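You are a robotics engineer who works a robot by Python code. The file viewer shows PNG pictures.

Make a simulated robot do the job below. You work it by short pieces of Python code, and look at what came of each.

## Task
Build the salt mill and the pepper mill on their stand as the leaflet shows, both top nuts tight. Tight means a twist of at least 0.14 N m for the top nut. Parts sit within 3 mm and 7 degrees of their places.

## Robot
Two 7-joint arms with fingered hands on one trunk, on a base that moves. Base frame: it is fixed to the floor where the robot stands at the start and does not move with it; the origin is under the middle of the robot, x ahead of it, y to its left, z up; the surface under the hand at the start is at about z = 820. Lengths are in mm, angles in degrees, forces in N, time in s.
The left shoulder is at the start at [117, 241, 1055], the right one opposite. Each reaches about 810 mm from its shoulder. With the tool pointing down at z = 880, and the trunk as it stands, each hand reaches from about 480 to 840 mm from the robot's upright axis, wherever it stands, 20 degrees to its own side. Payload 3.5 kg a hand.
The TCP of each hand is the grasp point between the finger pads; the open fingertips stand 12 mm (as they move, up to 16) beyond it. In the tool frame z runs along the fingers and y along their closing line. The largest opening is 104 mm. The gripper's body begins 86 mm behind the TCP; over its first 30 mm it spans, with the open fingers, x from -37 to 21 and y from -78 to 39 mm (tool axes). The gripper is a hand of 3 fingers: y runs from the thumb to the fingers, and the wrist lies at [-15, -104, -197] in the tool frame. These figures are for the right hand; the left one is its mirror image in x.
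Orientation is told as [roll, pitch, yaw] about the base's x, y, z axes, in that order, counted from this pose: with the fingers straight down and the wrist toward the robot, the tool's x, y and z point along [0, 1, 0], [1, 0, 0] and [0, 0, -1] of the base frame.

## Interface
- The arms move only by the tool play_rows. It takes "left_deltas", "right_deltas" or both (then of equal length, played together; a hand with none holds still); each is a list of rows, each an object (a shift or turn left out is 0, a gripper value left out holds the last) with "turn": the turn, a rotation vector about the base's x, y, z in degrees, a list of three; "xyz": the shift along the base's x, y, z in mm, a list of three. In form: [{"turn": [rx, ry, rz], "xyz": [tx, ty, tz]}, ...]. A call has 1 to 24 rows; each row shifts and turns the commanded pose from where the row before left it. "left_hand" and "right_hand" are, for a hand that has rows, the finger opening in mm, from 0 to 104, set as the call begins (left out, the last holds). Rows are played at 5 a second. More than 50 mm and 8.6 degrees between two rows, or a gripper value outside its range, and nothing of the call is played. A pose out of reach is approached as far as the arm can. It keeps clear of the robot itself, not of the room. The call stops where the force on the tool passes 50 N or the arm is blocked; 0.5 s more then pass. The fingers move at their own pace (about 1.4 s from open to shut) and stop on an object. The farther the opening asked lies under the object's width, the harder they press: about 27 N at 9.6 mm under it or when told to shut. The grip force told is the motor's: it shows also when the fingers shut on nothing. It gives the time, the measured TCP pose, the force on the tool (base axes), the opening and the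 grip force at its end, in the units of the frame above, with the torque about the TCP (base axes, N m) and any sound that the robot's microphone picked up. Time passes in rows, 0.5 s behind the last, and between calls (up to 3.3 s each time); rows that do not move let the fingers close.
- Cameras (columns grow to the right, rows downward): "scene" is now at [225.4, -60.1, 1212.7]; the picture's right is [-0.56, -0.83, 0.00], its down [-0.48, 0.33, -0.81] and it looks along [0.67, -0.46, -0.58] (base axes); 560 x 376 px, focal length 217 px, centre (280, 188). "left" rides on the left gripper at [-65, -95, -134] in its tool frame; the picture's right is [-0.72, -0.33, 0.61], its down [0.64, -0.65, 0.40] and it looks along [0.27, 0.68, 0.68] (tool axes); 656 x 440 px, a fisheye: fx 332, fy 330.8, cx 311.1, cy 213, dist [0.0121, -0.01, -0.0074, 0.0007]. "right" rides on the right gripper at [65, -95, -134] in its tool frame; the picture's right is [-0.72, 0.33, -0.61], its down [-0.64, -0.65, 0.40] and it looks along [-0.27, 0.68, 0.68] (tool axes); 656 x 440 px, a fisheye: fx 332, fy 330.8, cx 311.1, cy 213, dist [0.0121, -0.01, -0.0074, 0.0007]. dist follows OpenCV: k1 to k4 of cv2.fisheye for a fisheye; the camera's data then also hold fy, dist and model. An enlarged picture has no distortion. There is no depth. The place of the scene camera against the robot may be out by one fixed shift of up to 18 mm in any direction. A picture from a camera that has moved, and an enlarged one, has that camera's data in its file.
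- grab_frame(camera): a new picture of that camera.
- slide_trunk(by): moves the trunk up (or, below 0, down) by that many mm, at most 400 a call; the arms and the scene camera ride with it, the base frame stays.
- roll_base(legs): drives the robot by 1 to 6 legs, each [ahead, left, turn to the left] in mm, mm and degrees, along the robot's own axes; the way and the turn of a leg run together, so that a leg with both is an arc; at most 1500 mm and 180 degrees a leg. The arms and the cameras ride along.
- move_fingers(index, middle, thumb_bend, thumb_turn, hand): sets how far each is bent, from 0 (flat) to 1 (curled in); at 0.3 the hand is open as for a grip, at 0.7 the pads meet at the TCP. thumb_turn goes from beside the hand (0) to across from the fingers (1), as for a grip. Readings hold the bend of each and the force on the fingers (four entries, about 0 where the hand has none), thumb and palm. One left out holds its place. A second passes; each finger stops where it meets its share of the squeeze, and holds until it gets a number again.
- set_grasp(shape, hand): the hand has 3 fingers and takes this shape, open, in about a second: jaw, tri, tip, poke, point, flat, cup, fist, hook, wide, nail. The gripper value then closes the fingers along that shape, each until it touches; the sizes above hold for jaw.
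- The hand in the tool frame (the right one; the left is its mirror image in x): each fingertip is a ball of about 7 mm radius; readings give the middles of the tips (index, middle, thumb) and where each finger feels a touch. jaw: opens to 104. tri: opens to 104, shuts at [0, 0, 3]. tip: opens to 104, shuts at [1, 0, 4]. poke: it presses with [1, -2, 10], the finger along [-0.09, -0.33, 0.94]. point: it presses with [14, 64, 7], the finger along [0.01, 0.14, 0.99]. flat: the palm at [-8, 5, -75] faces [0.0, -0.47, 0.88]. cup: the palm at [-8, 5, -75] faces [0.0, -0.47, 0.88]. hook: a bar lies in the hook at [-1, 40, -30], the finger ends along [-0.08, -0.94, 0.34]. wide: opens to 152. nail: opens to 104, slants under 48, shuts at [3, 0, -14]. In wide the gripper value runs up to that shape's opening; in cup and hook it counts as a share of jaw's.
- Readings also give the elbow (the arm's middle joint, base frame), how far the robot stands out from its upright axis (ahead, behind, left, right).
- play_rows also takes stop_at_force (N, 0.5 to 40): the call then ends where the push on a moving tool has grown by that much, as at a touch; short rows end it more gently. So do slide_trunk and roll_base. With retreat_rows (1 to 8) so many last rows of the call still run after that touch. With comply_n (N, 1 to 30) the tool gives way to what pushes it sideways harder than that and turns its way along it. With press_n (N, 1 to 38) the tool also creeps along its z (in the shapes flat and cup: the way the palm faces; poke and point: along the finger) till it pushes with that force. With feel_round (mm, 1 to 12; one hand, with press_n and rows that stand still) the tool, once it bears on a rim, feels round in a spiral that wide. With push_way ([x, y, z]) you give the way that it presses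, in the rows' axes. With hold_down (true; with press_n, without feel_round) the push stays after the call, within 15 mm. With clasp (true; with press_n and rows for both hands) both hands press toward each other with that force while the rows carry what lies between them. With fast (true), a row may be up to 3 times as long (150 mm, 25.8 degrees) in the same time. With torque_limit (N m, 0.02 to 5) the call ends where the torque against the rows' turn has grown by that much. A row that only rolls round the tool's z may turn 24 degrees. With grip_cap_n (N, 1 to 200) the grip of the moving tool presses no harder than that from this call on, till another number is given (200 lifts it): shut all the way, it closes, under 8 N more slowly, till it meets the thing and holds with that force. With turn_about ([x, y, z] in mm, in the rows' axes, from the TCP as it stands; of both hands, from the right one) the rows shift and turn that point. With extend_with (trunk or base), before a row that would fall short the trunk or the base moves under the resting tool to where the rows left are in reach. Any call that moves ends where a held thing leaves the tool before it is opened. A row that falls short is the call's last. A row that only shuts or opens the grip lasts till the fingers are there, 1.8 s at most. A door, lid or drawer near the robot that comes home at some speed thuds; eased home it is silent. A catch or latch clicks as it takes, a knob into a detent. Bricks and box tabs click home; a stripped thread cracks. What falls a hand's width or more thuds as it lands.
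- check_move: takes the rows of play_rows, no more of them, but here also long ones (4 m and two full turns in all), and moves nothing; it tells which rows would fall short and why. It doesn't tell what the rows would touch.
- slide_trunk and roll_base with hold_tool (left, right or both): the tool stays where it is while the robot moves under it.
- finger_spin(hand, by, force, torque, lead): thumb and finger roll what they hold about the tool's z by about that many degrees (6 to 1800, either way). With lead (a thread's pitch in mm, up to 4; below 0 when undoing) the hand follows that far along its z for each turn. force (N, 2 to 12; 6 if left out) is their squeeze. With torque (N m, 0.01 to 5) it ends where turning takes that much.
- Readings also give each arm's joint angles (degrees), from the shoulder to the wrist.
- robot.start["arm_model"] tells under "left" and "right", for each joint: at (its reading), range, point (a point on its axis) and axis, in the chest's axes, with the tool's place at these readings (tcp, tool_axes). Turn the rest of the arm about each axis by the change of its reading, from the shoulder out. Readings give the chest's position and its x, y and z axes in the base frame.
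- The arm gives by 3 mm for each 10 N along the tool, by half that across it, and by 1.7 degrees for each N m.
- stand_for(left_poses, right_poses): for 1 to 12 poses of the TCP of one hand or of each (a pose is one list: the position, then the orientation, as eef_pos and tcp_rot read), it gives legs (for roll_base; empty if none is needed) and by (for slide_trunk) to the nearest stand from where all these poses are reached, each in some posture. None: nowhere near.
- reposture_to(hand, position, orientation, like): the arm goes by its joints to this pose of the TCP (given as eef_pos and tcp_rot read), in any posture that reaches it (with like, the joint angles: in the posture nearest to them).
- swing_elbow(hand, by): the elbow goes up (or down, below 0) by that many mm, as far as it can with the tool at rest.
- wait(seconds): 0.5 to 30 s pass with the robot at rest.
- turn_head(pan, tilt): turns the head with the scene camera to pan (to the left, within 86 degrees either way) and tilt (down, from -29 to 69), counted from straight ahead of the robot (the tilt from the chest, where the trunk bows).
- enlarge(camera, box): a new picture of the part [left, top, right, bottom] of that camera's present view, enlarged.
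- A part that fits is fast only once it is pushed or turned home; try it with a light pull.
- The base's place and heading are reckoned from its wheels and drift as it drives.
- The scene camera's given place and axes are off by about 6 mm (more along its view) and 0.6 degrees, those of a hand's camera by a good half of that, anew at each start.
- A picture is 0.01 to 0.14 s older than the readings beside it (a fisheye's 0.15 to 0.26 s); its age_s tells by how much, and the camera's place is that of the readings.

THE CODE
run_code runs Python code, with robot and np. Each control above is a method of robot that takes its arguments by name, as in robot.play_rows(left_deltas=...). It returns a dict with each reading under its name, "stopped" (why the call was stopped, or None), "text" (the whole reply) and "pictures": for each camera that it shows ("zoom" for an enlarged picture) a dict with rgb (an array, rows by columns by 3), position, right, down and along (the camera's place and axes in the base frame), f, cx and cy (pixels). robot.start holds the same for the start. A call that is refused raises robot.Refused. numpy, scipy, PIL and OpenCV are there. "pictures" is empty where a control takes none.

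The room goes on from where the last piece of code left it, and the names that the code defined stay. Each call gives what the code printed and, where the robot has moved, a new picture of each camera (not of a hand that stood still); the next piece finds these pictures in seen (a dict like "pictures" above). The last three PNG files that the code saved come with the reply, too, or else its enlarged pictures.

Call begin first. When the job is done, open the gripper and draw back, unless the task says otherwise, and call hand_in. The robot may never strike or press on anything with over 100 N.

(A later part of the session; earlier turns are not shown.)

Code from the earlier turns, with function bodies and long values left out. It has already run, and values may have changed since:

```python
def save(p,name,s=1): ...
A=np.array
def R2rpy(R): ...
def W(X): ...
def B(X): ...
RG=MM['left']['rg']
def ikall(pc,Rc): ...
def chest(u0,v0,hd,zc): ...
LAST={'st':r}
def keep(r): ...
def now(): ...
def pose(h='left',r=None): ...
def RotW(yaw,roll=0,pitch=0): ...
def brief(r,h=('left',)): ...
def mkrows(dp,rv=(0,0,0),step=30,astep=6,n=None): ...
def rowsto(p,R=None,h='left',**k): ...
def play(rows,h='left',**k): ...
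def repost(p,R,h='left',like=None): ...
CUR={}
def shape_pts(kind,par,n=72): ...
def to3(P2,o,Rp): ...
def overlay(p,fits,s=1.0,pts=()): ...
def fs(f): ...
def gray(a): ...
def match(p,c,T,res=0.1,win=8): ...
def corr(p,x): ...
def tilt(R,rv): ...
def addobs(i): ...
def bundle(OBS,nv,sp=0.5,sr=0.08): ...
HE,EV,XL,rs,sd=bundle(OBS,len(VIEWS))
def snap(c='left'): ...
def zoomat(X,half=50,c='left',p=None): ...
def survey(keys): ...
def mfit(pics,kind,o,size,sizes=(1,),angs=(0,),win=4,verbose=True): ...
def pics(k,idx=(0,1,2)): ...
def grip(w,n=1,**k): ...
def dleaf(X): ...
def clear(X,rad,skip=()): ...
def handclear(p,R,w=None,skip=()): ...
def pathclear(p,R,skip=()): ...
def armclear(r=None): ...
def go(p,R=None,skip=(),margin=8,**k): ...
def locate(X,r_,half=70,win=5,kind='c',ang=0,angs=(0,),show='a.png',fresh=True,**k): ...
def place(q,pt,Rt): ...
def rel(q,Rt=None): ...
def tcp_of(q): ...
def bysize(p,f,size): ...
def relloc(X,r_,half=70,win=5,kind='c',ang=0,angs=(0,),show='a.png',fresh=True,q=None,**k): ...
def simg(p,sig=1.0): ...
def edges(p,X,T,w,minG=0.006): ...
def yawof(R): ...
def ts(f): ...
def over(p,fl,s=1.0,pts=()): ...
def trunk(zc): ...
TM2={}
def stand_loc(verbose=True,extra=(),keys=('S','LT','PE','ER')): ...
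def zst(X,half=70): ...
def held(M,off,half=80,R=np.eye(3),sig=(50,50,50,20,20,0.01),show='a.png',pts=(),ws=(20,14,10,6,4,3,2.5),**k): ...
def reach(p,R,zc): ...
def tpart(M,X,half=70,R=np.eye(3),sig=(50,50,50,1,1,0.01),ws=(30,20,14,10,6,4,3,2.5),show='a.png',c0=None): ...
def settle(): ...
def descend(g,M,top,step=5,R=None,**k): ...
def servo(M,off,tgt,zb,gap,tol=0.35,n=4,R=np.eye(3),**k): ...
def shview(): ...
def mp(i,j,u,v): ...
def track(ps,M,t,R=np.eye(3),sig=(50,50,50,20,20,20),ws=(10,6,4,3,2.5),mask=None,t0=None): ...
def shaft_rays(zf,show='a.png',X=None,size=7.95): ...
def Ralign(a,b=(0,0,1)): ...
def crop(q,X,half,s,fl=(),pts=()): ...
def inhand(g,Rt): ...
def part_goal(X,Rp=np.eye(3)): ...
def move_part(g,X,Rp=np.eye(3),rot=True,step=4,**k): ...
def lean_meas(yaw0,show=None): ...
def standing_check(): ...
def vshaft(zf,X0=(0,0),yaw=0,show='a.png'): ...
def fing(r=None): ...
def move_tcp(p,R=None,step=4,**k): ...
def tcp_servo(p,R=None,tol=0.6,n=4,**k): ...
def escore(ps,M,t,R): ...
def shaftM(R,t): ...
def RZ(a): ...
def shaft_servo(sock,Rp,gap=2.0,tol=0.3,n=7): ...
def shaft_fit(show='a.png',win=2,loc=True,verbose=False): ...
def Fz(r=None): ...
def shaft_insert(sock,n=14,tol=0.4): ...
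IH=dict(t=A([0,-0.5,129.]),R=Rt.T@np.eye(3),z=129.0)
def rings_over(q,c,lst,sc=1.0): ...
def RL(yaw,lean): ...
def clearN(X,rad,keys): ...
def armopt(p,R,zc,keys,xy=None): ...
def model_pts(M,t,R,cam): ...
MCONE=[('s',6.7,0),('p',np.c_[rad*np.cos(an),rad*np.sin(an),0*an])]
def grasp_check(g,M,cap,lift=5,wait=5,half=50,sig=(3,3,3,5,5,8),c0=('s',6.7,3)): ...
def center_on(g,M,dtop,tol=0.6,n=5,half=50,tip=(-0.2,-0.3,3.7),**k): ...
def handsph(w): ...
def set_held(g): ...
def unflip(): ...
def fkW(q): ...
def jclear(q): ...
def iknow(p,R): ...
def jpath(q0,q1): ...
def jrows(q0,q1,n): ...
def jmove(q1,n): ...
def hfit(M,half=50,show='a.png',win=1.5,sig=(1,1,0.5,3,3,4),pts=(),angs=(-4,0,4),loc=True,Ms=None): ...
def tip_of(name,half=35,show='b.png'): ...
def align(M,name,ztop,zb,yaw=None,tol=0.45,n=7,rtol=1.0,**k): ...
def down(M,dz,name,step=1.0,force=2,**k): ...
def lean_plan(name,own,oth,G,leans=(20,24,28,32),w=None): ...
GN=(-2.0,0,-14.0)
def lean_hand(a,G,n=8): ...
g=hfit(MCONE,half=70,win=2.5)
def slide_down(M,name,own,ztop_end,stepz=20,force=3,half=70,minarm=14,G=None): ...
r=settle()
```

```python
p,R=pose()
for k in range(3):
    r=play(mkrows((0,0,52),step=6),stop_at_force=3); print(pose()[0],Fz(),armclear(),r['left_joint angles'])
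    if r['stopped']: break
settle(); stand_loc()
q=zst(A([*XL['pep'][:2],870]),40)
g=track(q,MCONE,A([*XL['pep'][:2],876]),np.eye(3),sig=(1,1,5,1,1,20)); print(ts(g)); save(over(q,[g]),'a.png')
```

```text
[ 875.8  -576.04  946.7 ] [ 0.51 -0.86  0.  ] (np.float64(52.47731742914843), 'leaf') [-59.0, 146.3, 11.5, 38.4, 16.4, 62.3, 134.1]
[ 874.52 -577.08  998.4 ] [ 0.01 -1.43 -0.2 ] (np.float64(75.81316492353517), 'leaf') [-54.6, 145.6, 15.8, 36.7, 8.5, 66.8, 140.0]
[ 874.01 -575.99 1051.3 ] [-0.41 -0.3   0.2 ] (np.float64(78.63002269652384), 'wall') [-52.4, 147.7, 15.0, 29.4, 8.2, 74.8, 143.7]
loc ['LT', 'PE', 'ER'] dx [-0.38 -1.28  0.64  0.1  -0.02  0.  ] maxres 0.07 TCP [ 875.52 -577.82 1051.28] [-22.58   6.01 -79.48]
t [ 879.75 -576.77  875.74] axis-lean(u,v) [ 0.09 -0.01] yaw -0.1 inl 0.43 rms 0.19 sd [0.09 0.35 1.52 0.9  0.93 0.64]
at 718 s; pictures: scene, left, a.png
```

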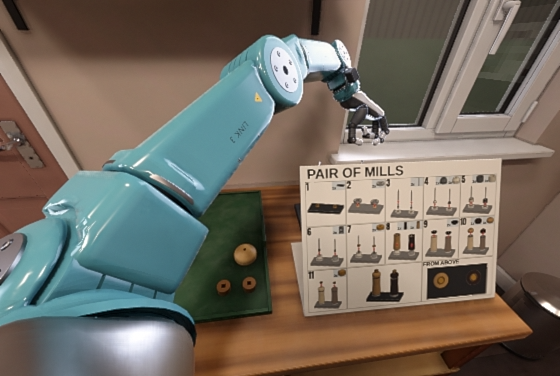

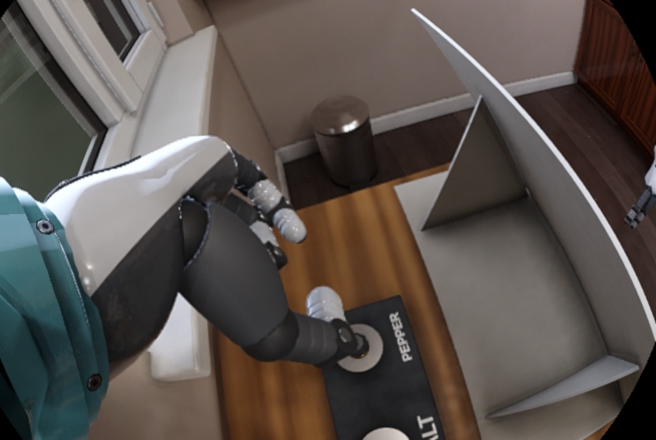

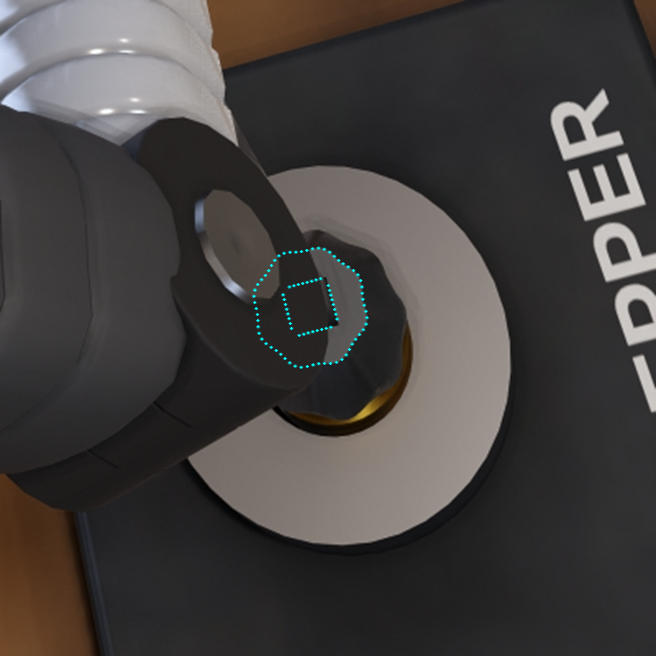

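```python
r=go((875,-500,1052),RL(-80,12),step=15); settle(); stand_loc(); brief(LAST['st'])
q=zst(A([*XL['pep'][:2],870]),40)
g=track(q,MCONE,A([*XL['pep'][:2],876]),np.eye(3),sig=(1,1,5,1,1,20)); print(ts(g)); save(over(q,[g]),'a.png')
r=go((870,-380,1052),RotW(-80),step=20); brief(r)
r=trunk(1280); brief(r)
r=go((860,-290,1050),RotW(-80),step=20); brief(r)
Q,E=iknow((860,-290,1050),RotW(-80))
q0=A(LAST['st']['left_joint angles'])
jm=np.minimum(Q-RG[:,0],RG[:,1]-Q).min(1)
print(RG)
for i in np.argsort(-jm)[:60:4]: print(Q[i],jm[i],E[i])
```

```text
loc ['S', 'LT', 'PE', 'ER'] dx [-0.22 -0.43  0.54  0.04  0.01  0.03] maxres 0.25 TCP [ 876.13 -501.54 1052.42] [-12.32  -0.21 -79.97]
t 720.3 stopped None
left W [ 875.64 -501.64 1052.9 ] [-12.3  -0.2 -79.9] F [-0.27 -0.13 -0.5 ] T [0.01, 0.02, 0.02] w 35.0 gf 0.1 elb [ 734.1  -182.01 1294.2 ] q [-22.3, 133.6, 6.2, 71.8, -8.8, 49.4, 139.3]
t [ 879.67 -576.79  875.12] axis-lean(u,v) [ 0.26 -0.05] yaw -0.1 inl 0.72 rms 0.25 sd [0.14 0.45 0.87 0.53 0.51 0.55]
t 722.2 stopped None
left W [ 870.5  -378.69 1052.1 ] [  0.2  -0.2 -80.2] F [-0.07  0.63  0.1 ] T [0.01, 0.0, -0.01] w 35.0 gf 0.1 elb [ 685.3   -75.23 1332.4 ] q [12.0, 132.3, -22.7, 98.7, -21.0, 37.8, 135.6]
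t 725.1 stopped None
left W [ 870.67 -379.05 1052.2 ] [  0.1  -0.1 -80.2] F [-0.02 -0.89  0.2 ] T [0.02, -0.02, -0.01] w 35.0 gf 0.1 elb [ 729.39  -82.47 1400.3 ] q [-20.8, 120.4, -10.0, 94.5, -26.1, 21.9, 132.6]
t 726.5 stopped None
left W [ 860.81 -291.19 1049.8 ] [  0.1  -0.2 -80.2] F [0.54 0.03 0.4 ] T [-0.04, -0.01, -0.01] w 35.0 gf 0.1 elb [ 701.9   -11.21 1403.9 ] q [8.3, 118.0, -39.5, 103.2, -25.3, 23.5, 122.5]
[[ -66.  170.]
 [ -23.  147.]
 [-147.  147.]
 [   2.  144.]
 [-164.  164.]
 [-115.  115.]
 [-172.  172.]]
[ 80.59 102.78 -84.7  103.13 105.89 -46.71 -24.76] 40.87170799778539 [ 702.28   45.12 1288.39]
[-25.41  67.39  43.69 103.13  86.44 -70.79 -21.74] 40.5905787914445 [ 692.74   32.45 1181.52]
[ 119.28  104.38 -114.49  103.13   97.28  -56.23  -22.26] 32.50518263251138 [ 699.32   46.79 1244.89]
[116.96  10.77 112.79 103.13 102.39  83.37  47.21] 31.633460734334676 [ 657.78 -331.49 1378.19]
[ 121.17   12.63  115.88  103.13  -80.99  -78.59 -133.71] 31.124393767369384 [ 660.81 -318.52 1395.51]
[ 125.31   14.72  118.84  103.13  -84.35  -73.77 -134.34] 28.164795109688157 [ 663.96 -303.81 1411.35]
[129.38  17.   121.66 103.13  92.24  68.92  45.3 ] 25.337743872224053 [ 667.21 -287.52 1425.55]
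[133.37  19.46 124.35 103.13  88.74  64.06  45.26] 22.65048447248114 [ 670.51 -269.83 1437.93]
[ 134.03  106.64 -124.78  103.13   93.48  -61.07  -21.73] 22.220540830901314 [ 697.39   44.22 1223.28]
[  3.25  49.94  38.74 103.13  69.26 -94.48 -26.84] 20.524947622024598 [ 677.78  -31.67 1095.86]
[ 61.3  103.8  -69.85 103.13 -69.03  42.1  153.05] 18.95208459191292 [ 703.27   40.92 1309.81]
[103.91   6.59 102.91 103.13 113.02  97.25  51.63] 17.750768523063243 [ 649.79 -358.62 1319.33]
[ 80.59 102.78 -84.7  103.13 -74.11  46.71 155.24] 16.756150278107953 [ 702.28   45.12 1288.39]
[145.04  27.83 131.51 103.13  76.95  49.6   47.42] 15.492648648595946 [ 680.41 -210.35 1463.01]
[ -11.73   60.56   39.26  103.13 -100.31   80.44  157.05] 14.948132614042493 [ 687.2    12.29 1143.22]
at 727 s; pictures: scene, right, left, a.png
```

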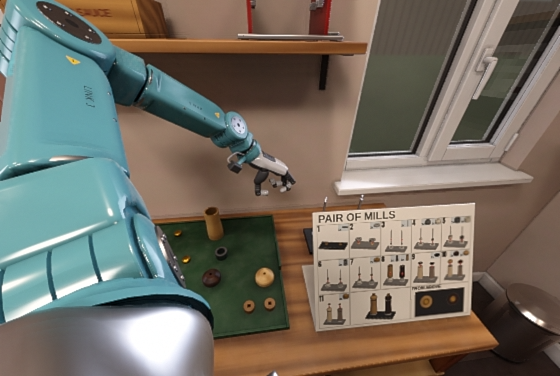

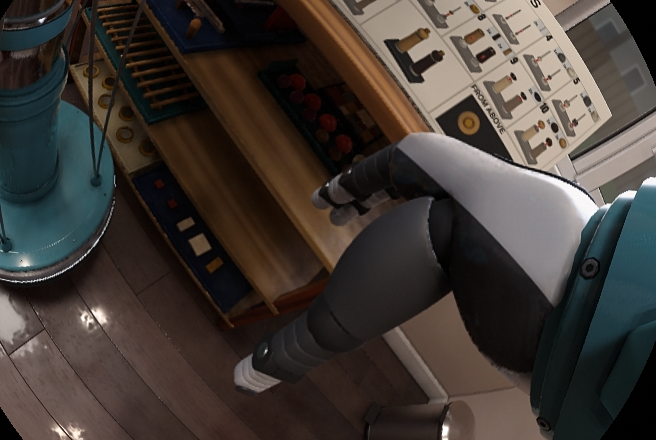

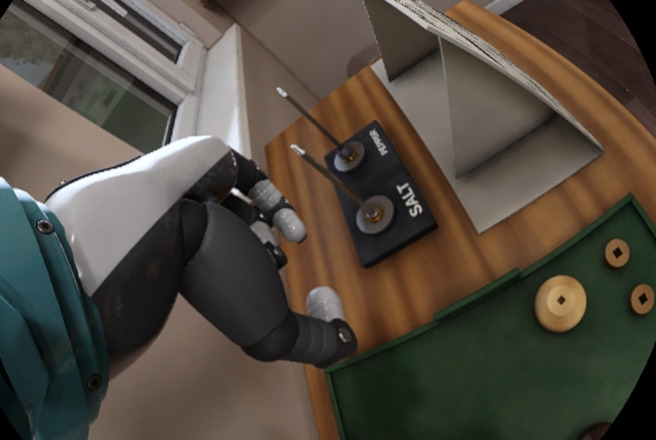

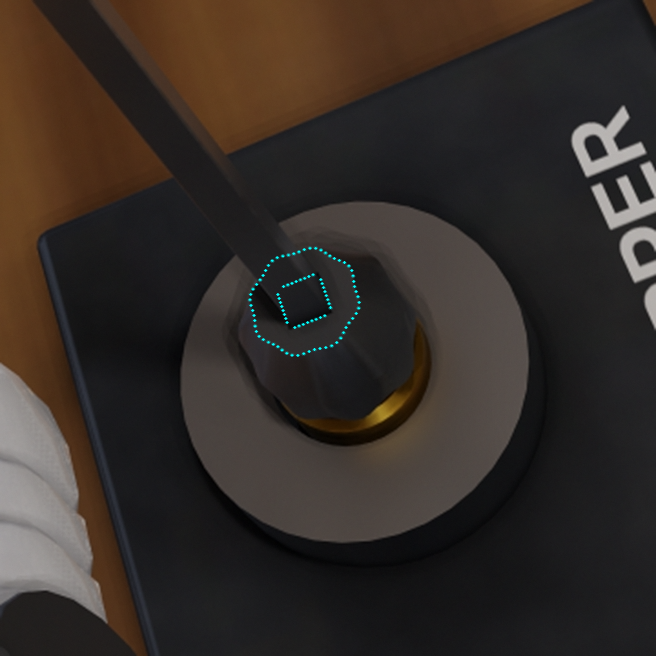

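```python
q0=A(LAST['st']['left_joint angles']); q1=A([80.59,102.78,-84.7,103.13,105.89,-46.71,-24.76])
print(jpath(q0,q1))
for t in np.linspace(0,1,11):
    c,p=jclear(q0+(q1-q0)*t); print(round(t,1),c,p)
```

```text
((np.float64(54.11777038398174), 'shelf'), array([ 859.59, -317.3 , 1048.03]), array([ 983.62, -262.39, 1115.65]))
0.0 (np.float64(54.11777038398174), 'shelf') [ 859.59 -291.44 1048.77]
0.1 (np.float64(57.4660816337263), 'shelf') [ 887.07 -310.91 1073.9 ]
0.2 (np.float64(62.08096175292962), 'shelf') [ 918.05 -317.3  1096.33]
0.3 (np.float64(67.63797211735144), 'shelf') [ 947.43 -311.78 1111.27]
0.4 (np.float64(73.80827207908109), 'shelf') [ 970.22 -298.24 1115.65]
0.5 (np.float64(68.48768950840167), 'wall') [ 982.38 -282.12 1109.13]
0.6 (np.float64(65.8449584332559), 'wall') [ 981.44 -268.85 1094.21]
0.7 (np.float64(76.03292104615434), 'wall') [ 966.86 -262.42 1075.58]
0.8 (np.float64(96.57055943204523), 'shelf') [ 939.89 -264.51 1058.81]
0.9 (np.float64(99.93822191226377), 'shelf') [ 903.13 -274.5  1049.05]
1.0 (np.float64(101.50302059066507), 'shelf') [ 859.95 -289.98 1050.  ]
at 727 s; pictures: none, as the robot has not moved
```

```python
P=A([835,-260,1050.]); r=go(P,RotW(-80),step=20)
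Q,E=iknow(P,RotW(-80)); i=np.abs(Q-A([85,100,-85,100,100,-45,-25])).sum(1).argmin(); q1=Q[i]; q0=A(LAST['st']['left_joint angles']); c=jpath(q0,q1); print(q0,q1,c)
if c[0][0]>45:
    r=repost(P,RotW(-80),like=q1); brief(r)
```

```text
[ 17.6 122.3 -50.8 111.1 -22.9  20.8 118.8] [ 83.97 110.03 -88.61 110.54 105.18 -46.22 -24.75] ((np.float64(66.89996371290005), 'shelf'), array([ 833.59, -286.69, 1048.28]), array([ 951.31, -234.91, 1108.93]))
t 731.1 stopped None
left W [ 834.6  -259.83 1048.8 ] [ -0.1   0.  -79.7] F [-0.21 -1.2   0.1 ] T [-0.01, 0.0, -0.02] w 35.0 gf 0.1 elb [ 679.77   71.26 1300.7 ] q [78.6, 109.9, -85.7, 110.5, 106.7, -43.6, -25.3]
at 731 s; pictures: scene, left
```

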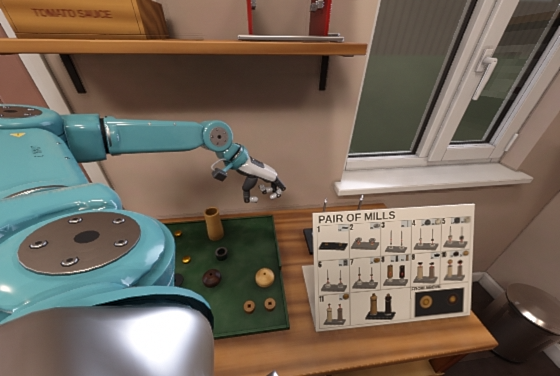

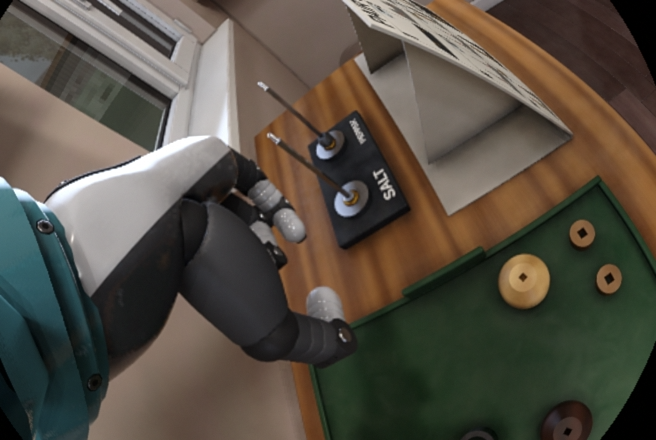

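```python
def opts(p,R,zc):
    hd=LAST['st']['robot x, y, heading']; xy=W([hd[0],hd[1],0]); c,C=chest(xy[0],xy[1],hd[2]+25,zc)
    Q,E,Wr=ikall(C.T@(A(p,float)-c),C.T@R)
    if not len(Q): return None
    jm=np.minimum(Q-RG[:,0],RG[:,1]-Q); jm[:,3]=np.minimum(Q[:,3]-20,144-Q[:,3]); jm=jm.min(1); jm=np.where(Q[:,5]<0,jm,-99); i=jm.argmax(); return round(jm[i]),Q[i].round(),(E[i]@C.T+c).round()
for zc in (1200,1280,1350):
    for yaw in (-40,-20,0,20,45):
        print(zc,yaw,opts((615,140,832),RotW(yaw),zc),opts((640,120,950),RotW(yaw),zc))
```

```text
1200 -40 (14, array([-33.,  -9., 110., 101.,  80., -96., -74.]), array([350.,  24., 978.])) (17, array([-49.,  -6., 109., 113.,  96., -95., -54.]), array([ 340.,   78., 1042.]))
1200 -20 (14, array([-19.,  -9., 123., 109.,  66., -99., -61.]), array([372., -27., 936.])) (16, array([-37.,  -7., 118., 122.,  82., -98., -36.]), array([348.,  44., 996.]))
1200 0 (16, array([  -8.,   86., -131.,  117.,  -54.,  -97., -156.]), array([ 716.,   19., 1162.])) (14, array([ 152.,   75.,   56.,  130.,  -69., -100., -150.]), array([ 738.,  -27., 1252.]))
1200 20 (12, array([ -1., -11., 132., 125.,  41., -93., -34.]), array([ 401., -106.,  904.])) (6, array([ 155.,   69.,   58.,  138.,  -59.,  -89., -138.]), array([ 738.,  -44., 1278.]))
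1200 45 (12, array([ 125.,   83.,  107.,  132.,  -27.,  -78., -130.]), array([ 738.,  -15., 1193.])) None
1280 -40 (16, array([-24.,  -7., 112.,  95.,  66., -96., -84.]), array([ 371.,   -1., 1016.])) (16, array([-38.,  -7., 107., 113.,  80., -96., -60.]), array([ 348.,   52., 1059.]))
1280 -20 (15, array([  -6.,   -5.,  130.,  102.,   49., -100.,  -78.]), array([416., -65., 985.])) (14, array([-26.,  -9., 115., 121.,  68., -97., -46.]), array([ 355.,    6., 1025.]))
1280 0 (13, array([  -5.,   79., -126.,  110.,  -45.,  -89., -159.]), array([ 697.,   37., 1202.])) (16, array([ 112.,   79.,  104.,  128.,  -54.,  -96., -153.]), array([ 734.,  -11., 1281.]))
1280 20 (19, array([ -14.,   83., -110.,  116.,  -33.,  -82., -153.]), array([ 700.,   39., 1220.])) (9, array([ 160.,   74.,   68.,  135.,  -44.,  -81., -150.]), array([ 722.,    3., 1334.]))
1280 45 (18, array([ 117.,   93.,  129.,  122.,  -16.,  -71., -146.]), array([ 704.,   42., 1246.])) (3, array([ 160.,   68.,   77.,  141.,  -24.,  -68., -140.]), array([ 724.,  -15., 1359.]))
1350 -40 (19, array([-13.,  -3., 121.,  84.,  50., -96., -98.]), array([ 412.,  -26., 1060.])) (16, array([-28.,  -7., 106., 108.,  68., -96., -69.]), array([ 360.,   22., 1089.]))
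1350 -20 (17, array([ -4.,  -4., 130.,  92.,  43., -91., -88.]), array([ 423.,  -71., 1050.])) (15, array([-13.,  -8., 119., 115.,  53., -98., -61.]), array([ 386.,  -42., 1060.]))
1350 0 (14, array([   1.,   69., -130.,   99.,  -36.,  -84., -158.]), array([ 676.,   39., 1223.])) (16, array([  3.,  -5., 130., 123.,  36., -99., -57.]), array([ 437., -107., 1047.]))
1350 20 (19, array([   0.,   73., -122.,  105.,  -24.,  -78., -153.]), array([ 683.,   40., 1236.])) (15, array([ 123.,   83.,  112.,  129.,  -31.,  -80., -154.]), array([ 717.,   22., 1347.]))
1350 45 (25, array([  -2.,   77., -111.,  110.,   -7.,  -69., -147.]), array([ 690.,   41., 1256.])) (11, array([ 156.,   79.,   90.,  133.,  -11.,  -69., -148.]), array([ 715.,   25., 1375.]))
at 731 s; pictures: none, as the robot has not moved
```

```python
st=LAST['st']
print('right',pose('right')[0],W(st['right_elbow']),st['right_joint angles'],st['stands out'] if 'stands out' in st else '', st['robot x, y, heading'],W(st['chest position']))
def opts2(p,R,zc,like,xy=None,hdg=None):
    hd=LAST['st']['robot x, y, heading']; xy=W([hd[0],hd[1],0]) if xy is None else xy; c,C=chest(xy[0],xy[1],hd[2]+25 if hdg is None else hdg,zc)
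    Q,E,Wr=ikall(C.T@(A(p,float)-c),C.T@R)
    if not len(Q): return None
    jm=np.minimum(Q-RG[:,0],RG[:,1]-Q); jm[:,3]=np.minimum(Q[:,3]-20,144-Q[:,3]); jm=jm.min(1); s=np.abs(Q-A(like)).max(1)+np.where(jm>4,0,200); i=s.argmin(); return round(jm[i]),Q[i].round(),(E[i]@C.T+c).round()
GOOD=[85,100,-85,100,100,-45,-25]
for zc in (1130,1200,1280,1350):
    for yaw in (-100,-80,-60,-40,-20,0):
        print(zc,yaw,opts2((615,140,832),RotW(yaw),zc,GOOD),opts2((640,120,950),RotW(yaw),zc,GOOD))
```

```text
right [ 235.77 -648.3   833.3 ] [ -88.34 -539.81 1070.4 ] [24.9, 42.7, -39.1, 95.0, 76.1, -63.2, -56.6] [450.0, 240.0, 611.0, 509.0] [115.0, -274.4, -86.7] [ 235.27 -226.27 1280.8 ]
1130 -100 (5, array([ -60.,    7.,   89.,   89.,  105., -110., -116.]), array([ 401.,  109., 1033.])) (7, array([  32.,  140., -138.,   94.,   20.,   82.,    2.]), array([ 615.,   12., 1325.]))
1130 -80 (7, array([ -59.,    1.,   91.,   91.,  107., -101., -102.]), array([ 373.,   99., 1029.])) (3, array([  35.,  144., -142.,   97.,   28.,   79.,   14.]), array([ 593.,   20., 1332.]))
1130 -60 (4, array([ -47.,   86., -105.,   96.,   88.,  111.,   -9.]), array([ 720.,   11., 1108.])) (7, array([ -59.,    2.,  112.,  103.,  112., -104.,  -68.]), array([ 372.,  101., 1037.]))
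1130 -40 (8, array([-58., -12.,  92., 103., 106., -79., -71.]), array([ 311.,   64., 1027.])) (8, array([-58.,  -5., 113., 110., 108., -94., -52.]), array([ 341.,   85., 1033.]))
1130 -20 (4, array([-59., -19.,  91., 111.,  99., -67., -51.]), array([ 284.,   43., 1029.])) (6, array([-60., -12., 111., 118., 103., -83., -34.]), array([ 309.,   68., 1041.]))
1130 0 (5, array([-31., -18., 117., 120.,  74., -86., -32.]), array([317., -15., 920.])) (7, array([-59., -16., 111., 127.,  92., -77., -11.]), array([ 291.,   54., 1039.]))
1200 -100 (6, array([-60.,  90., -78.,  87.,  68.,  89., -28.]), array([ 719.,   16., 1181.])) (7, array([  43.,  140., -135.,   97.,   11.,   68.,   12.]), array([ 584.,   72., 1367.]))
1200 -80 (20, array([ -31.,   86., -110.,   89.,   80.,   95.,  -18.]), array([ 712.,   25., 1168.])) (5, array([  42.,  142., -140.,  101.,   25.,   65.,   16.]), array([ 577.,   71., 1373.]))
1200 -60 (15, array([ -24.,   84., -120.,   94.,   92.,  100.,   -8.]), array([ 708.,   28., 1158.])) (8, array([ -10.,  104., -139.,  106.,   79.,  103.,   -5.]), array([ 726.,   -7., 1258.]))
1200 -40 (13, array([-53.,  84., -88., 101., 101.,  98.,   2.]), array([ 704.,   36., 1168.])) (6, array([ -10.,  104., -141.,  113.,   89.,  103.,    6.]), array([ 726.,   -6., 1257.]))
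1200 -20 (16, array([ -35.,   85., -106.,  109.,  114.,   99.,   13.]), array([ 708.,   29., 1163.])) (9, array([ -12.,  105., -138.,  122.,   99.,  101.,   17.]), array([ 727.,  -11., 1262.]))
1200 0 (16, array([  -8.,   86., -131.,  117.,  126.,   97.,   24.]), array([ 716.,   19., 1162.])) (6, array([  -4.,  113., -141.,  130.,  107.,   89.,   27.]), array([ 717.,  -14., 1299.]))
1280 -100 (27, array([ -13.,   82., -120.,   79.,   71.,   80.,  -23.]), array([ 699.,   42., 1220.])) (9, array([  56.,  137., -138.,   96.,    0.,   56.,   22.]), array([ 564.,  132., 1389.]))
1280 -80 (27, array([-39.,  81., -92.,  82.,  79.,  81., -14.]), array([ 687.,   59., 1224.])) (4, array([  59.,  143., -140.,  100.,    9.,   50.,   29.]), array([ 534.,  141., 1394.]))
1280 -60 (30, array([-36.,  79., -98.,  88.,  93.,  85.,  -7.]), array([ 684.,   61., 1217.])) (10, array([  -0.,  102., -137.,  105.,   83.,   87.,   -6.]), array([ 709.,   30., 1323.]))
1280 -40 (27, array([ -29.,   79., -105.,   95.,  107.,   88.,    1.]), array([ 684.,   58., 1211.])) (10, array([  -2.,  101., -137.,  113.,   95.,   89.,    2.]), array([ 710.,   29., 1320.]))
1280 -20 (24, array([-42.,  79., -88., 102., 118.,  85.,   8.]), array([ 682.,   63., 1220.])) (4, array([   8.,  105., -143.,  121.,  105.,   84.,    9.]), array([ 702.,   36., 1338.]))
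1280 0 (30, array([-30.,  81., -98., 110., 132.,  85.,  17.]), array([ 690.,   53., 1218.])) (4, array([  13.,  110., -143.,  128.,  118.,   77.,   15.]), array([ 692.,   41., 1359.]))
1350 -100 (39, array([-27.,  74., -97.,  67.,  66.,  70., -16.]), array([ 666.,   74., 1254.])) (9, array([  17.,  100., -138.,   91.,   56.,   68.,  -16.]), array([ 694.,   61., 1376.]))
1350 -80 (36, array([-30.,  72., -97.,  71.,  80.,  74., -10.]), array([ 659.,   80., 1250.])) (12, array([   5.,   96., -135.,   95.,   75.,   76.,  -13.]), array([ 700.,   54., 1359.]))
1350 -60 (37, array([ -29.,   72., -100.,   77.,   95.,   77.,   -4.]), array([ 657.,   81., 1246.])) (4, array([  11.,   95., -143.,  101.,   89.,   79.,   -7.]), array([ 698.,   56., 1354.]))
1350 -40 (28, array([-38.,  72., -88.,  84., 106.,  75.,   0.]), array([ 652.,   90., 1253.])) (8, array([   6.,   94., -139.,  108.,  103.,   82.,   -0.]), array([ 700.,   54., 1349.]))
1350 -20 (34, array([-32.,  72., -93.,  92., 122.,  77.,   7.]), array([ 657.,   83., 1250.])) (29, array([ -20.,   93., -112.,  115.,  117.,   84.,    8.]), array([ 704.,   48., 1344.]))
1350 0 (26, array([-24.,  73., -98.,  99., 138.,  78.,  14.]), array([ 665.,   71., 1247.])) (15, array([   6.,   96., -132.,  123.,  131.,   79.,   13.]), array([ 700.,   53., 1358.]))
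at 731 s; pictures: none, as the robot has not moved
```

```python
def good(p,R,zc,xy=None,hdg=None):
    hd=LAST['st']['robot x, y, heading']; xy=W([hd[0],hd[1],0]) if xy is None else xy; c,C=chest(xy[0],xy[1],hd[2]+25 if hdg is None else hdg,zc)
    Q,E,Wr=ikall(C.T@(A(p,float)-c),C.T@R)
    if not len(Q): return -99,None
    jm=np.minimum(Q-RG[:,0],RG[:,1]-Q); jm[:,3]=np.minimum(Q[:,3]-20,144-Q[:,3]); jm=jm.min(1)
    s=np.minimum(jm,-Q[:,5]-10); s=np.where((Q[:,4]>10)&(Q[:,2]<0)&(Q[:,0]>0),s,-99); i=s.argmax(); return round(s[i]),Q[i].round()
parts={'coneW':(625,130,835),'spr1':(664,108,845),'spr2':(750,117,845),'bush1':(720,84,835),'disc1':(656,36,835),'disc2':(756,11,835),'bodyD':(801,118,930),'burrW':(932,133,840),'bush2':(846,51,835),'nut1':(830,-6,835),'nut2':(946,51,835),'burrD':(839,-117,840),'headD':(751,-97,845),'headL':(737,-251,845),'bodyL':(936,-83,930)}
for xy,hdg in [((220,-200),-36.7),((20,-50),-36.7),((0,-150),-36.7),((220,-200),0),((100,-150),-10)]:
    print(xy,hdg)
    for k,p in parts.items():
        b=max(((good(p,RotW(y),zc,xy,hdg)[0],y,zc) for y in (-80,-60,-40,-20,0,20,40) for zc in (1130,1200,1280)))
        print('   ',k,b,end='')
    print()
```

```text
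(220, -200) -36.7
    coneW (16, -80, 1200)    spr1 (21, -80, 1200)    spr2 (30, 40, 1280)    bush1 (27, -80, 1200)    disc1 (22, -80, 1200)    disc2 (31, -80, 1130)    bodyD (34, -80, 1200)    burrW (48, 40, 1130)    bush2 (49, 40, 1280)    nut1 (46, -80, 1280)    nut2 (52, 20, 1200)    burrD (52, -80, 1280)    headD (27, 20, 1280)    headL (45, -80, 1280)    bodyL (52, 0, 1280)
(20, -50) -36.7
    coneW (42, -80, 1280)    spr1 (50, -80, 1200)    spr2 (52, 20, 1280)    bush1 (52, 20, 1280)    disc1 (52, -80, 1200)    disc2 (52, 0, 1200)    bodyD (52, 0, 1200)    burrW (-99, 40, 1280)    bush2 (49, 0, 1130)    nut1 (52, 0, 1130)    nut2 (-99, 40, 1280)    burrD (37, 0, 1130)    headD (52, 0, 1200)    headL (52, -20, 1130)    bodyL (-99, 40, 1280)
(0, -150) -36.7
    coneW (49, 40, 1280)    spr1 (51, 40, 1280)    spr2 (52, 20, 1200)    bush1 (52, 20, 1200)    disc1 (52, 20, 1280)    disc2 (52, 20, 1200)    bodyD (52, 0, 1130)    burrW (-99, 40, 1280)    bush2 (39, 20, 1130)    nut1 (47, 20, 1130)    nut2 (-99, 40, 1280)    burrD (41, 0, 1130)    headD (52, 0, 1200)    headL (52, -20, 1130)    bodyL (-99, 40, 1280)
(220, -200) 0
    coneW (52, -60, 1280)    spr1 (52, -80, 1280)    spr2 (52, 20, 1280)    bush1 (52, -40, 1280)    disc1 (51, -80, 1280)    disc2 (52, -60, 1200)    bodyD (52, 20, 1280)    burrW (42, 20, 1130)    bush2 (52, 0, 1200)    nut1 (52, 0, 1200)    nut2 (38, 0, 1130)    burrD (51, -20, 1130)    headD (52, -60, 1200)    headL (41, -60, 1130)    bodyL (41, 0, 1130)
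(100, -150) -10
    coneW (51, -40, 1280)    spr1 (52, -40, 1280)    spr2 (52, 20, 1200)    bush1 (52, 20, 1280)    disc1 (52, -80, 1200)    disc2 (52, 0, 1200)    bodyD (52, 0, 1130)    burrW (-99, 40, 1280)    bush2 (47, 0, 1130)    nut1 (52, 0, 1130)    nut2 (-99, 40, 1280)    burrD (38, 0, 1130)    headD (52, -20, 1130)    headL (39, -40, 1130)    bodyL (-99, 40, 1280)
at 731 s; pictures: none, as the robot has not moved
```

```python
for zc in (1130,1170,1200,1240):
    for y in (-120,-100,-80,-60):
        print(zc,y,good((615,140,832),RotW(y),zc),good((640,120,832),RotW(y),zc),good((660,100,980),RotW(y),zc))
```

```text
1130 -120 (2, array([  67.,  145., -136.,   90.,  160.,  -70., -167.])) (3, array([  68.,  144., -131.,   91.,  157.,  -70., -160.])) (-95, array([  23.,  142., -126.,   95.,   11.,   85.,   -5.]))
1130 -100 (-99, array([  94.,   88.,  117.,   89., -111., -103.,  146.])) (-77, array([  53.,  133., -145.,   91.,   16.,   67.,    5.])) (-93, array([  31.,  147., -129.,   96.,   15.,   83.,   11.]))
1130 -80 (-99, array([ -47.,    3.,  104.,   91.,   96., -114.,  -99.])) (-70, array([  62.,  144., -144.,   94.,   12.,   60.,   23.])) (-92, array([  27.,  145., -137.,  100.,   31.,   82.,   15.]))
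1130 -60 (-99, array([ -47.,   86., -105.,   96.,  -92., -111.,  171.])) (-99, array([ -35.,    2.,  113.,  100.,   88., -113.,  -79.])) (-91, array([  22.,  144., -142.,  105.,   45.,   81.,   20.]))
1170 -120 (5, array([  71.,  141., -140.,   88.,  159.,  -66., -165.])) (7, array([  72.,  140., -135.,   90.,  156.,  -66., -159.])) (-88, array([  23.,  139., -124.,   98.,   12.,   78.,   -3.]))
1170 -100 (-99, array([  86.,   89.,  130.,   88., -111.,  -95.,  149.])) (-71, array([  60.,  132., -147.,   90.,   11.,   61.,   10.])) (-85, array([  36.,  146., -127.,   99.,   10.,   75.,   17.]))
1170 -80 (-99, array([  -6.,   87., -141.,   91.,  -99., -102.,  160.])) (-99, array([ 117.,   87.,  100.,   93., -101.,  -98.,  163.])) (-82, array([  32.,  145., -134.,  102.,   28.,   72.,   19.]))
1170 -60 (-99, array([ -56.,   86.,  -89.,   96.,  -91., -102.,  172.])) (-99, array([ -29.,    2.,  113.,   99.,   79., -114.,  -83.])) (-80, array([  27.,  144., -139.,  108.,   44.,   70.,   21.]))
1200 -120 (6, array([  77.,  141., -141.,   87.,  152.,  -65., -160.])) (8, array([  75.,  137., -139.,   88.,  156.,  -63., -158.])) (-83, array([  23.,  135., -123.,   99.,   13.,   73.,   -3.]))
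1200 -100 (1, array([  79.,  146., -143.,   87.,  161.,  -61., -152.])) (2, array([  80.,  145., -139.,   89.,  158.,  -60., -145.])) (-79, array([  37.,  143., -127.,  100.,   11.,   69.,   17.]))
1200 -80 (-99, array([ -31.,   86., -110.,   89., -100.,  -95.,  162.])) (-99, array([ 148.,   89.,   75.,   92., -101.,  -91.,  164.])) (-75, array([  37.,  145., -132.,  104.,   23.,   65.,   22.]))
1200 -60 (-99, array([ -24.,   84., -120.,   94.,  -88., -100.,  172.])) (-99, array([ -28.,    1.,  111.,   97.,   75., -111.,  -86.])) (-72, array([  32.,  145., -138.,  110.,   41.,   62.,   22.]))
1240 -120 (3, array([  88.,  144., -142.,   83.,  140.,  -66., -152.])) (6, array([  87.,  139., -141.,   84.,  143.,  -64., -150.])) (3, array([  54.,  144., -119.,   99.,  161.,  -69., -152.]))
1240 -100 (1, array([  86.,  146., -145.,   83.,  154.,  -59., -148.])) (2, array([  85.,  142., -145.,   85.,  157.,  -57., -145.])) (-73, array([  39.,  139., -128.,  101.,   12.,   63.,   17.]))
1240 -80 (-99, array([ -38.,   84.,  -98.,   86., -100.,  -88.,  163.])) (-99, array([ -50.,   88.,  -82.,   89., -101.,  -84.,  166.])) (-66, array([  47.,  147., -131.,  105.,   13.,   56.,   31.]))
1240 -60 (-99, array([ -24.,    0.,  115.,   92.,   67., -113.,  -97.])) (-99, array([ -19.,    3.,  115.,   94.,   62., -115.,  -94.])) (-60, array([  42.,  147., -136.,  111.,   34.,   50.,   27.]))
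at 731 s; pictures: none, as the robot has not moved
```

```python
print(LAST['st']['head pan, tilt'])
HP=LAST['st']['head pan, tilt']
r=keep(robot.turn_head(pan=-86,tilt=40)); save(robot.grab_frame(camera='scene')['pictures']['scene'],'a.png',1.6)
r=keep(robot.turn_head(pan=86,tilt=40)); save(robot.grab_frame(camera='scene')['pictures']['scene'],'b.png',1.6)
r=keep(robot.turn_head(pan=HP[0],tilt=HP[1]))
for hdg in (-61.7,-40,-25,-15):
    print(hdg)
    for k,p in parts.items():
        b=max(((good(p,RotW(y),zc,(220,-200),hdg)[0],y,zc) for y in (-80,-60,-40,-20,0,20,40) for zc in (1130,1200,1280)))
        print('   ',k,b,end='')
    print()
print([k for k in LAST['st']])
```

```text
[55.1, 35.0]
-61.7
    coneW (-79, 40, 1130)    spr1 (2, -80, 1280)    spr2 (8, -80, 1280)    bush1 (6, -80, 1280)    disc1 (0, -80, 1280)    disc2 (10, 40, 1200)    bodyD (20, 40, 1280)    burrW (24, 40, 1200)    bush2 (25, 40, 1200)    nut1 (22, 40, 1200)    nut2 (32, 40, 1200)    burrD (30, 20, 1280)    headD (15, 20, 1280)    headL (22, 20, 1280)    bodyL (45, 40, 1280)
-40
    coneW (14, -80, 1200)    spr1 (17, -80, 1200)    spr2 (29, 40, 1280)    bush1 (25, -80, 1200)    disc1 (21, -80, 1200)    disc2 (28, 40, 1280)    bodyD (30, -80, 1200)    burrW (44, 40, 1280)    bush2 (47, 40, 1280)    nut1 (42, 40, 1280)    nut2 (52, 40, 1200)    burrD (51, -80, 1280)    headD (26, 40, 1280)    headL (43, -80, 1280)    bodyL (52, 0, 1280)
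-25
    coneW (29, -80, 1200)    spr1 (31, -80, 1200)    spr2 (41, -80, 1280)    bush1 (36, -80, 1130)    disc1 (23, -80, 1200)    disc2 (50, -80, 1280)    bodyD (45, -80, 1280)    burrW (52, 20, 1130)    bush2 (52, 20, 1280)    nut1 (51, -60, 1280)    nut2 (52, 20, 1200)    burrD (52, 0, 1280)    headD (51, -80, 1280)    headL (52, -80, 1280)    bodyL (52, 0, 1280)
-15
    coneW (30, -80, 1200)    spr1 (40, -80, 1280)    spr2 (51, -60, 1280)    bush1 (52, -80, 1280)    disc1 (45, -80, 1280)    disc2 (52, -60, 1280)    bodyD (52, -40, 1280)    burrW (51, 20, 1130)    bush2 (52, 20, 1280)    nut1 (52, 20, 1280)    nut2 (52, 20, 1130)    burrD (52, 0, 1280)    headD (52, -60, 1280)    headL (51, -80, 1200)    bodyL (52, 0, 1200)
['stopped', 'text', 't', 'left_eef_pos', 'left_tcp_rot', 'left_force', 'left_ft_torque', 'left_grip_width', 'left_gripper_force', 'left_shape', 'left_bend', 'left_finger forces', 'left_fingertips', 'left_joint angles', 'left_elbow', 'right_eef_pos', 'right_tcp_rot', 'right_force', 'right_ft_torque', 'right_grip_width', 'right_gripper_force', 'right_shape', 'right_bend', 'right_finger forces', 'right_fingertips', 'right_joint angles', 'right_elbow', 'trunk travel left (down, up)', 'robot x, y, heading', 'stands out', 'chest position', 'chest axes', 'head pan, tilt', 'pictures']
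at 738 s; pictures: scene, a.png, b.png
```

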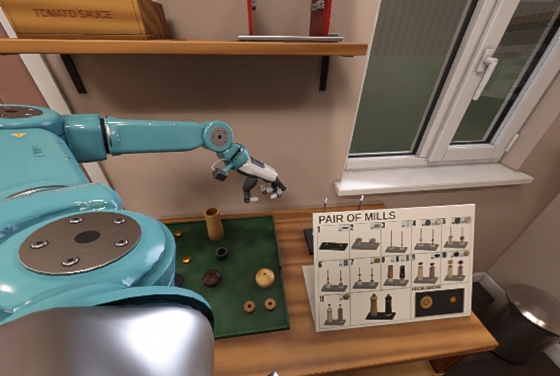

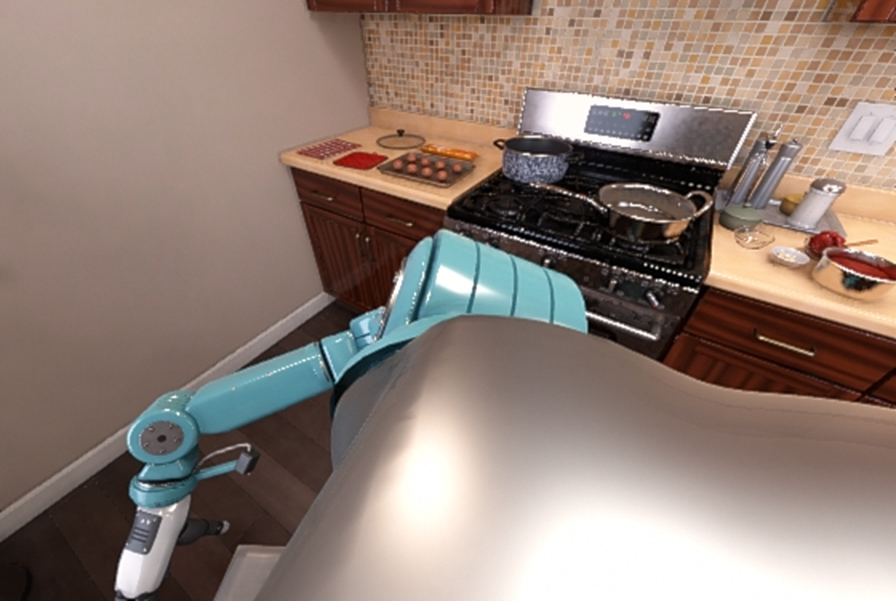

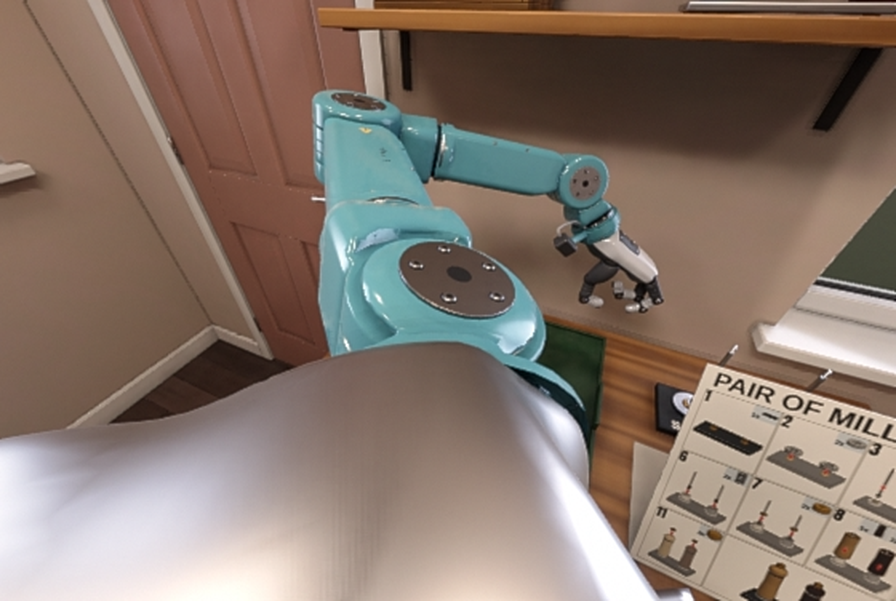

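```python
r=keep(robot.turn_head(pan=-25,tilt=58)); pS=snap('scene'); save(pS,'a.png',1.6)
r=keep(robot.turn_head(pan=HP[0],tilt=HP[1]))
save(snap('right'),'b.png')
```

```text
at 742 s; pictures: scene, a.png, b.png
```

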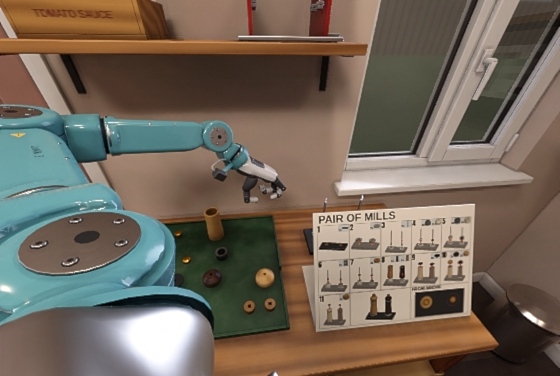

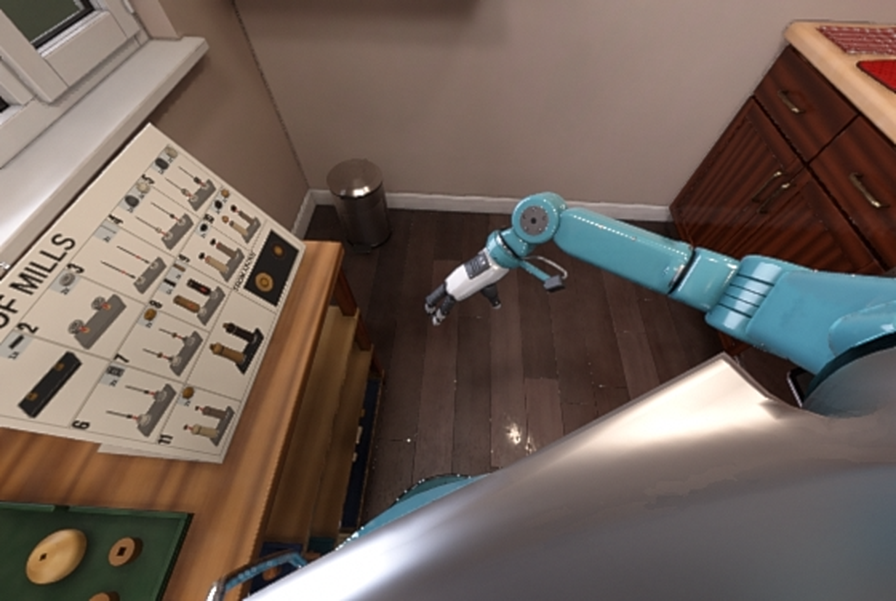

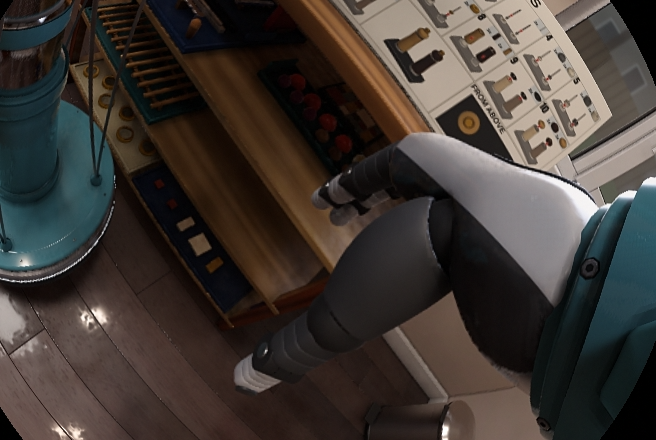

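```python
p,R=pose('right'); c=A([220,-200,0]); D=RZ(-35); p2=c+D@(p-c)*A([0.92,0.92,1])+A([0,0,30]); print(p,p2,R2rpy(R))
rows=rowsto(p2,D@R,h='right',step=20); cm=robot.check_move(right_deltas=rows)['text']; print(cm[:600])
if 'every row' in cm:
    r=play(rows,h='right'); brief(r,('right',)); print(r['stands out'])
```

```text
[ 235.77 -648.3   833.3 ] [  -4.68 -546.17  863.3 ] [ 0.1 -0.1 18.2]
every row is in reach
right fingertips at the last pose, as now bent (base frame): [[-188.0, -527.0, 859.0], [-198.0, -540.0, 858.0], [-279.0, -453.0, 860.0]]
t 745.5 stopped None
right W [  -5.66 -542.97  861.3 ] [  0.3  -0.4 -17. ] F [-0.12  0.5  -0.3 ] T [0.01, -0.01, 0.0] w 103.6 gf 0.1 elb [-252.5  -465.09 1291.9 ] q [57.7, 102.3, -118.4, 126.1, 19.3, 0.2, 26.2]
[405.0, 240.0, 610.0, 606.0]
at 746 s; pictures: scene, right
```

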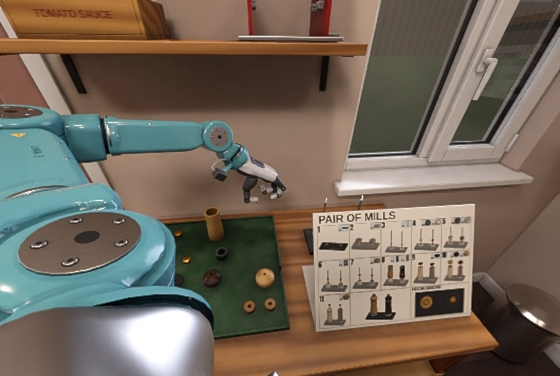

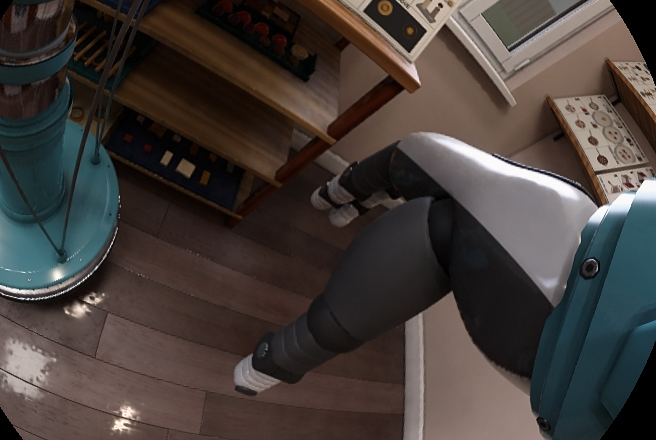

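```python
now(); stand_loc(); print({k:v for k,v in XL.items()}); print({k:v.shape for k,v in TM2.items()})
```

```text
loc ['S', 'LT', 'PE', 'ER'] dx [ 0.59 -1.38  0.23  0.06  0.04 -0.04] maxres 0.26 TCP [ 835.81 -259.98 1050.08] [ -0.06  -0.05 -79.77]
{'ER': array([ 832.44, -592.  ,  840.38]), 'LT': array([ 831.15, -472.19,  840.41]), 'PE': array([ 832.37, -562.48,  840.37]), 'S': array([ 831.1 , -441.85,  840.39]), 'headL': array([ 736.64, -251.26,  860.94]), 'pep': array([ 879.81, -576.37,  856.29]), 'salt': array([ 878.77, -456.31,  856.28])}
{'S': (200, 200), 'LT': (200, 200), 'PE': (200, 200), 'ER': (200, 200)}
at 746 s; pictures: scene, 1698_zoom.png, 1699_zoom.png, 1700_zoom.png
```

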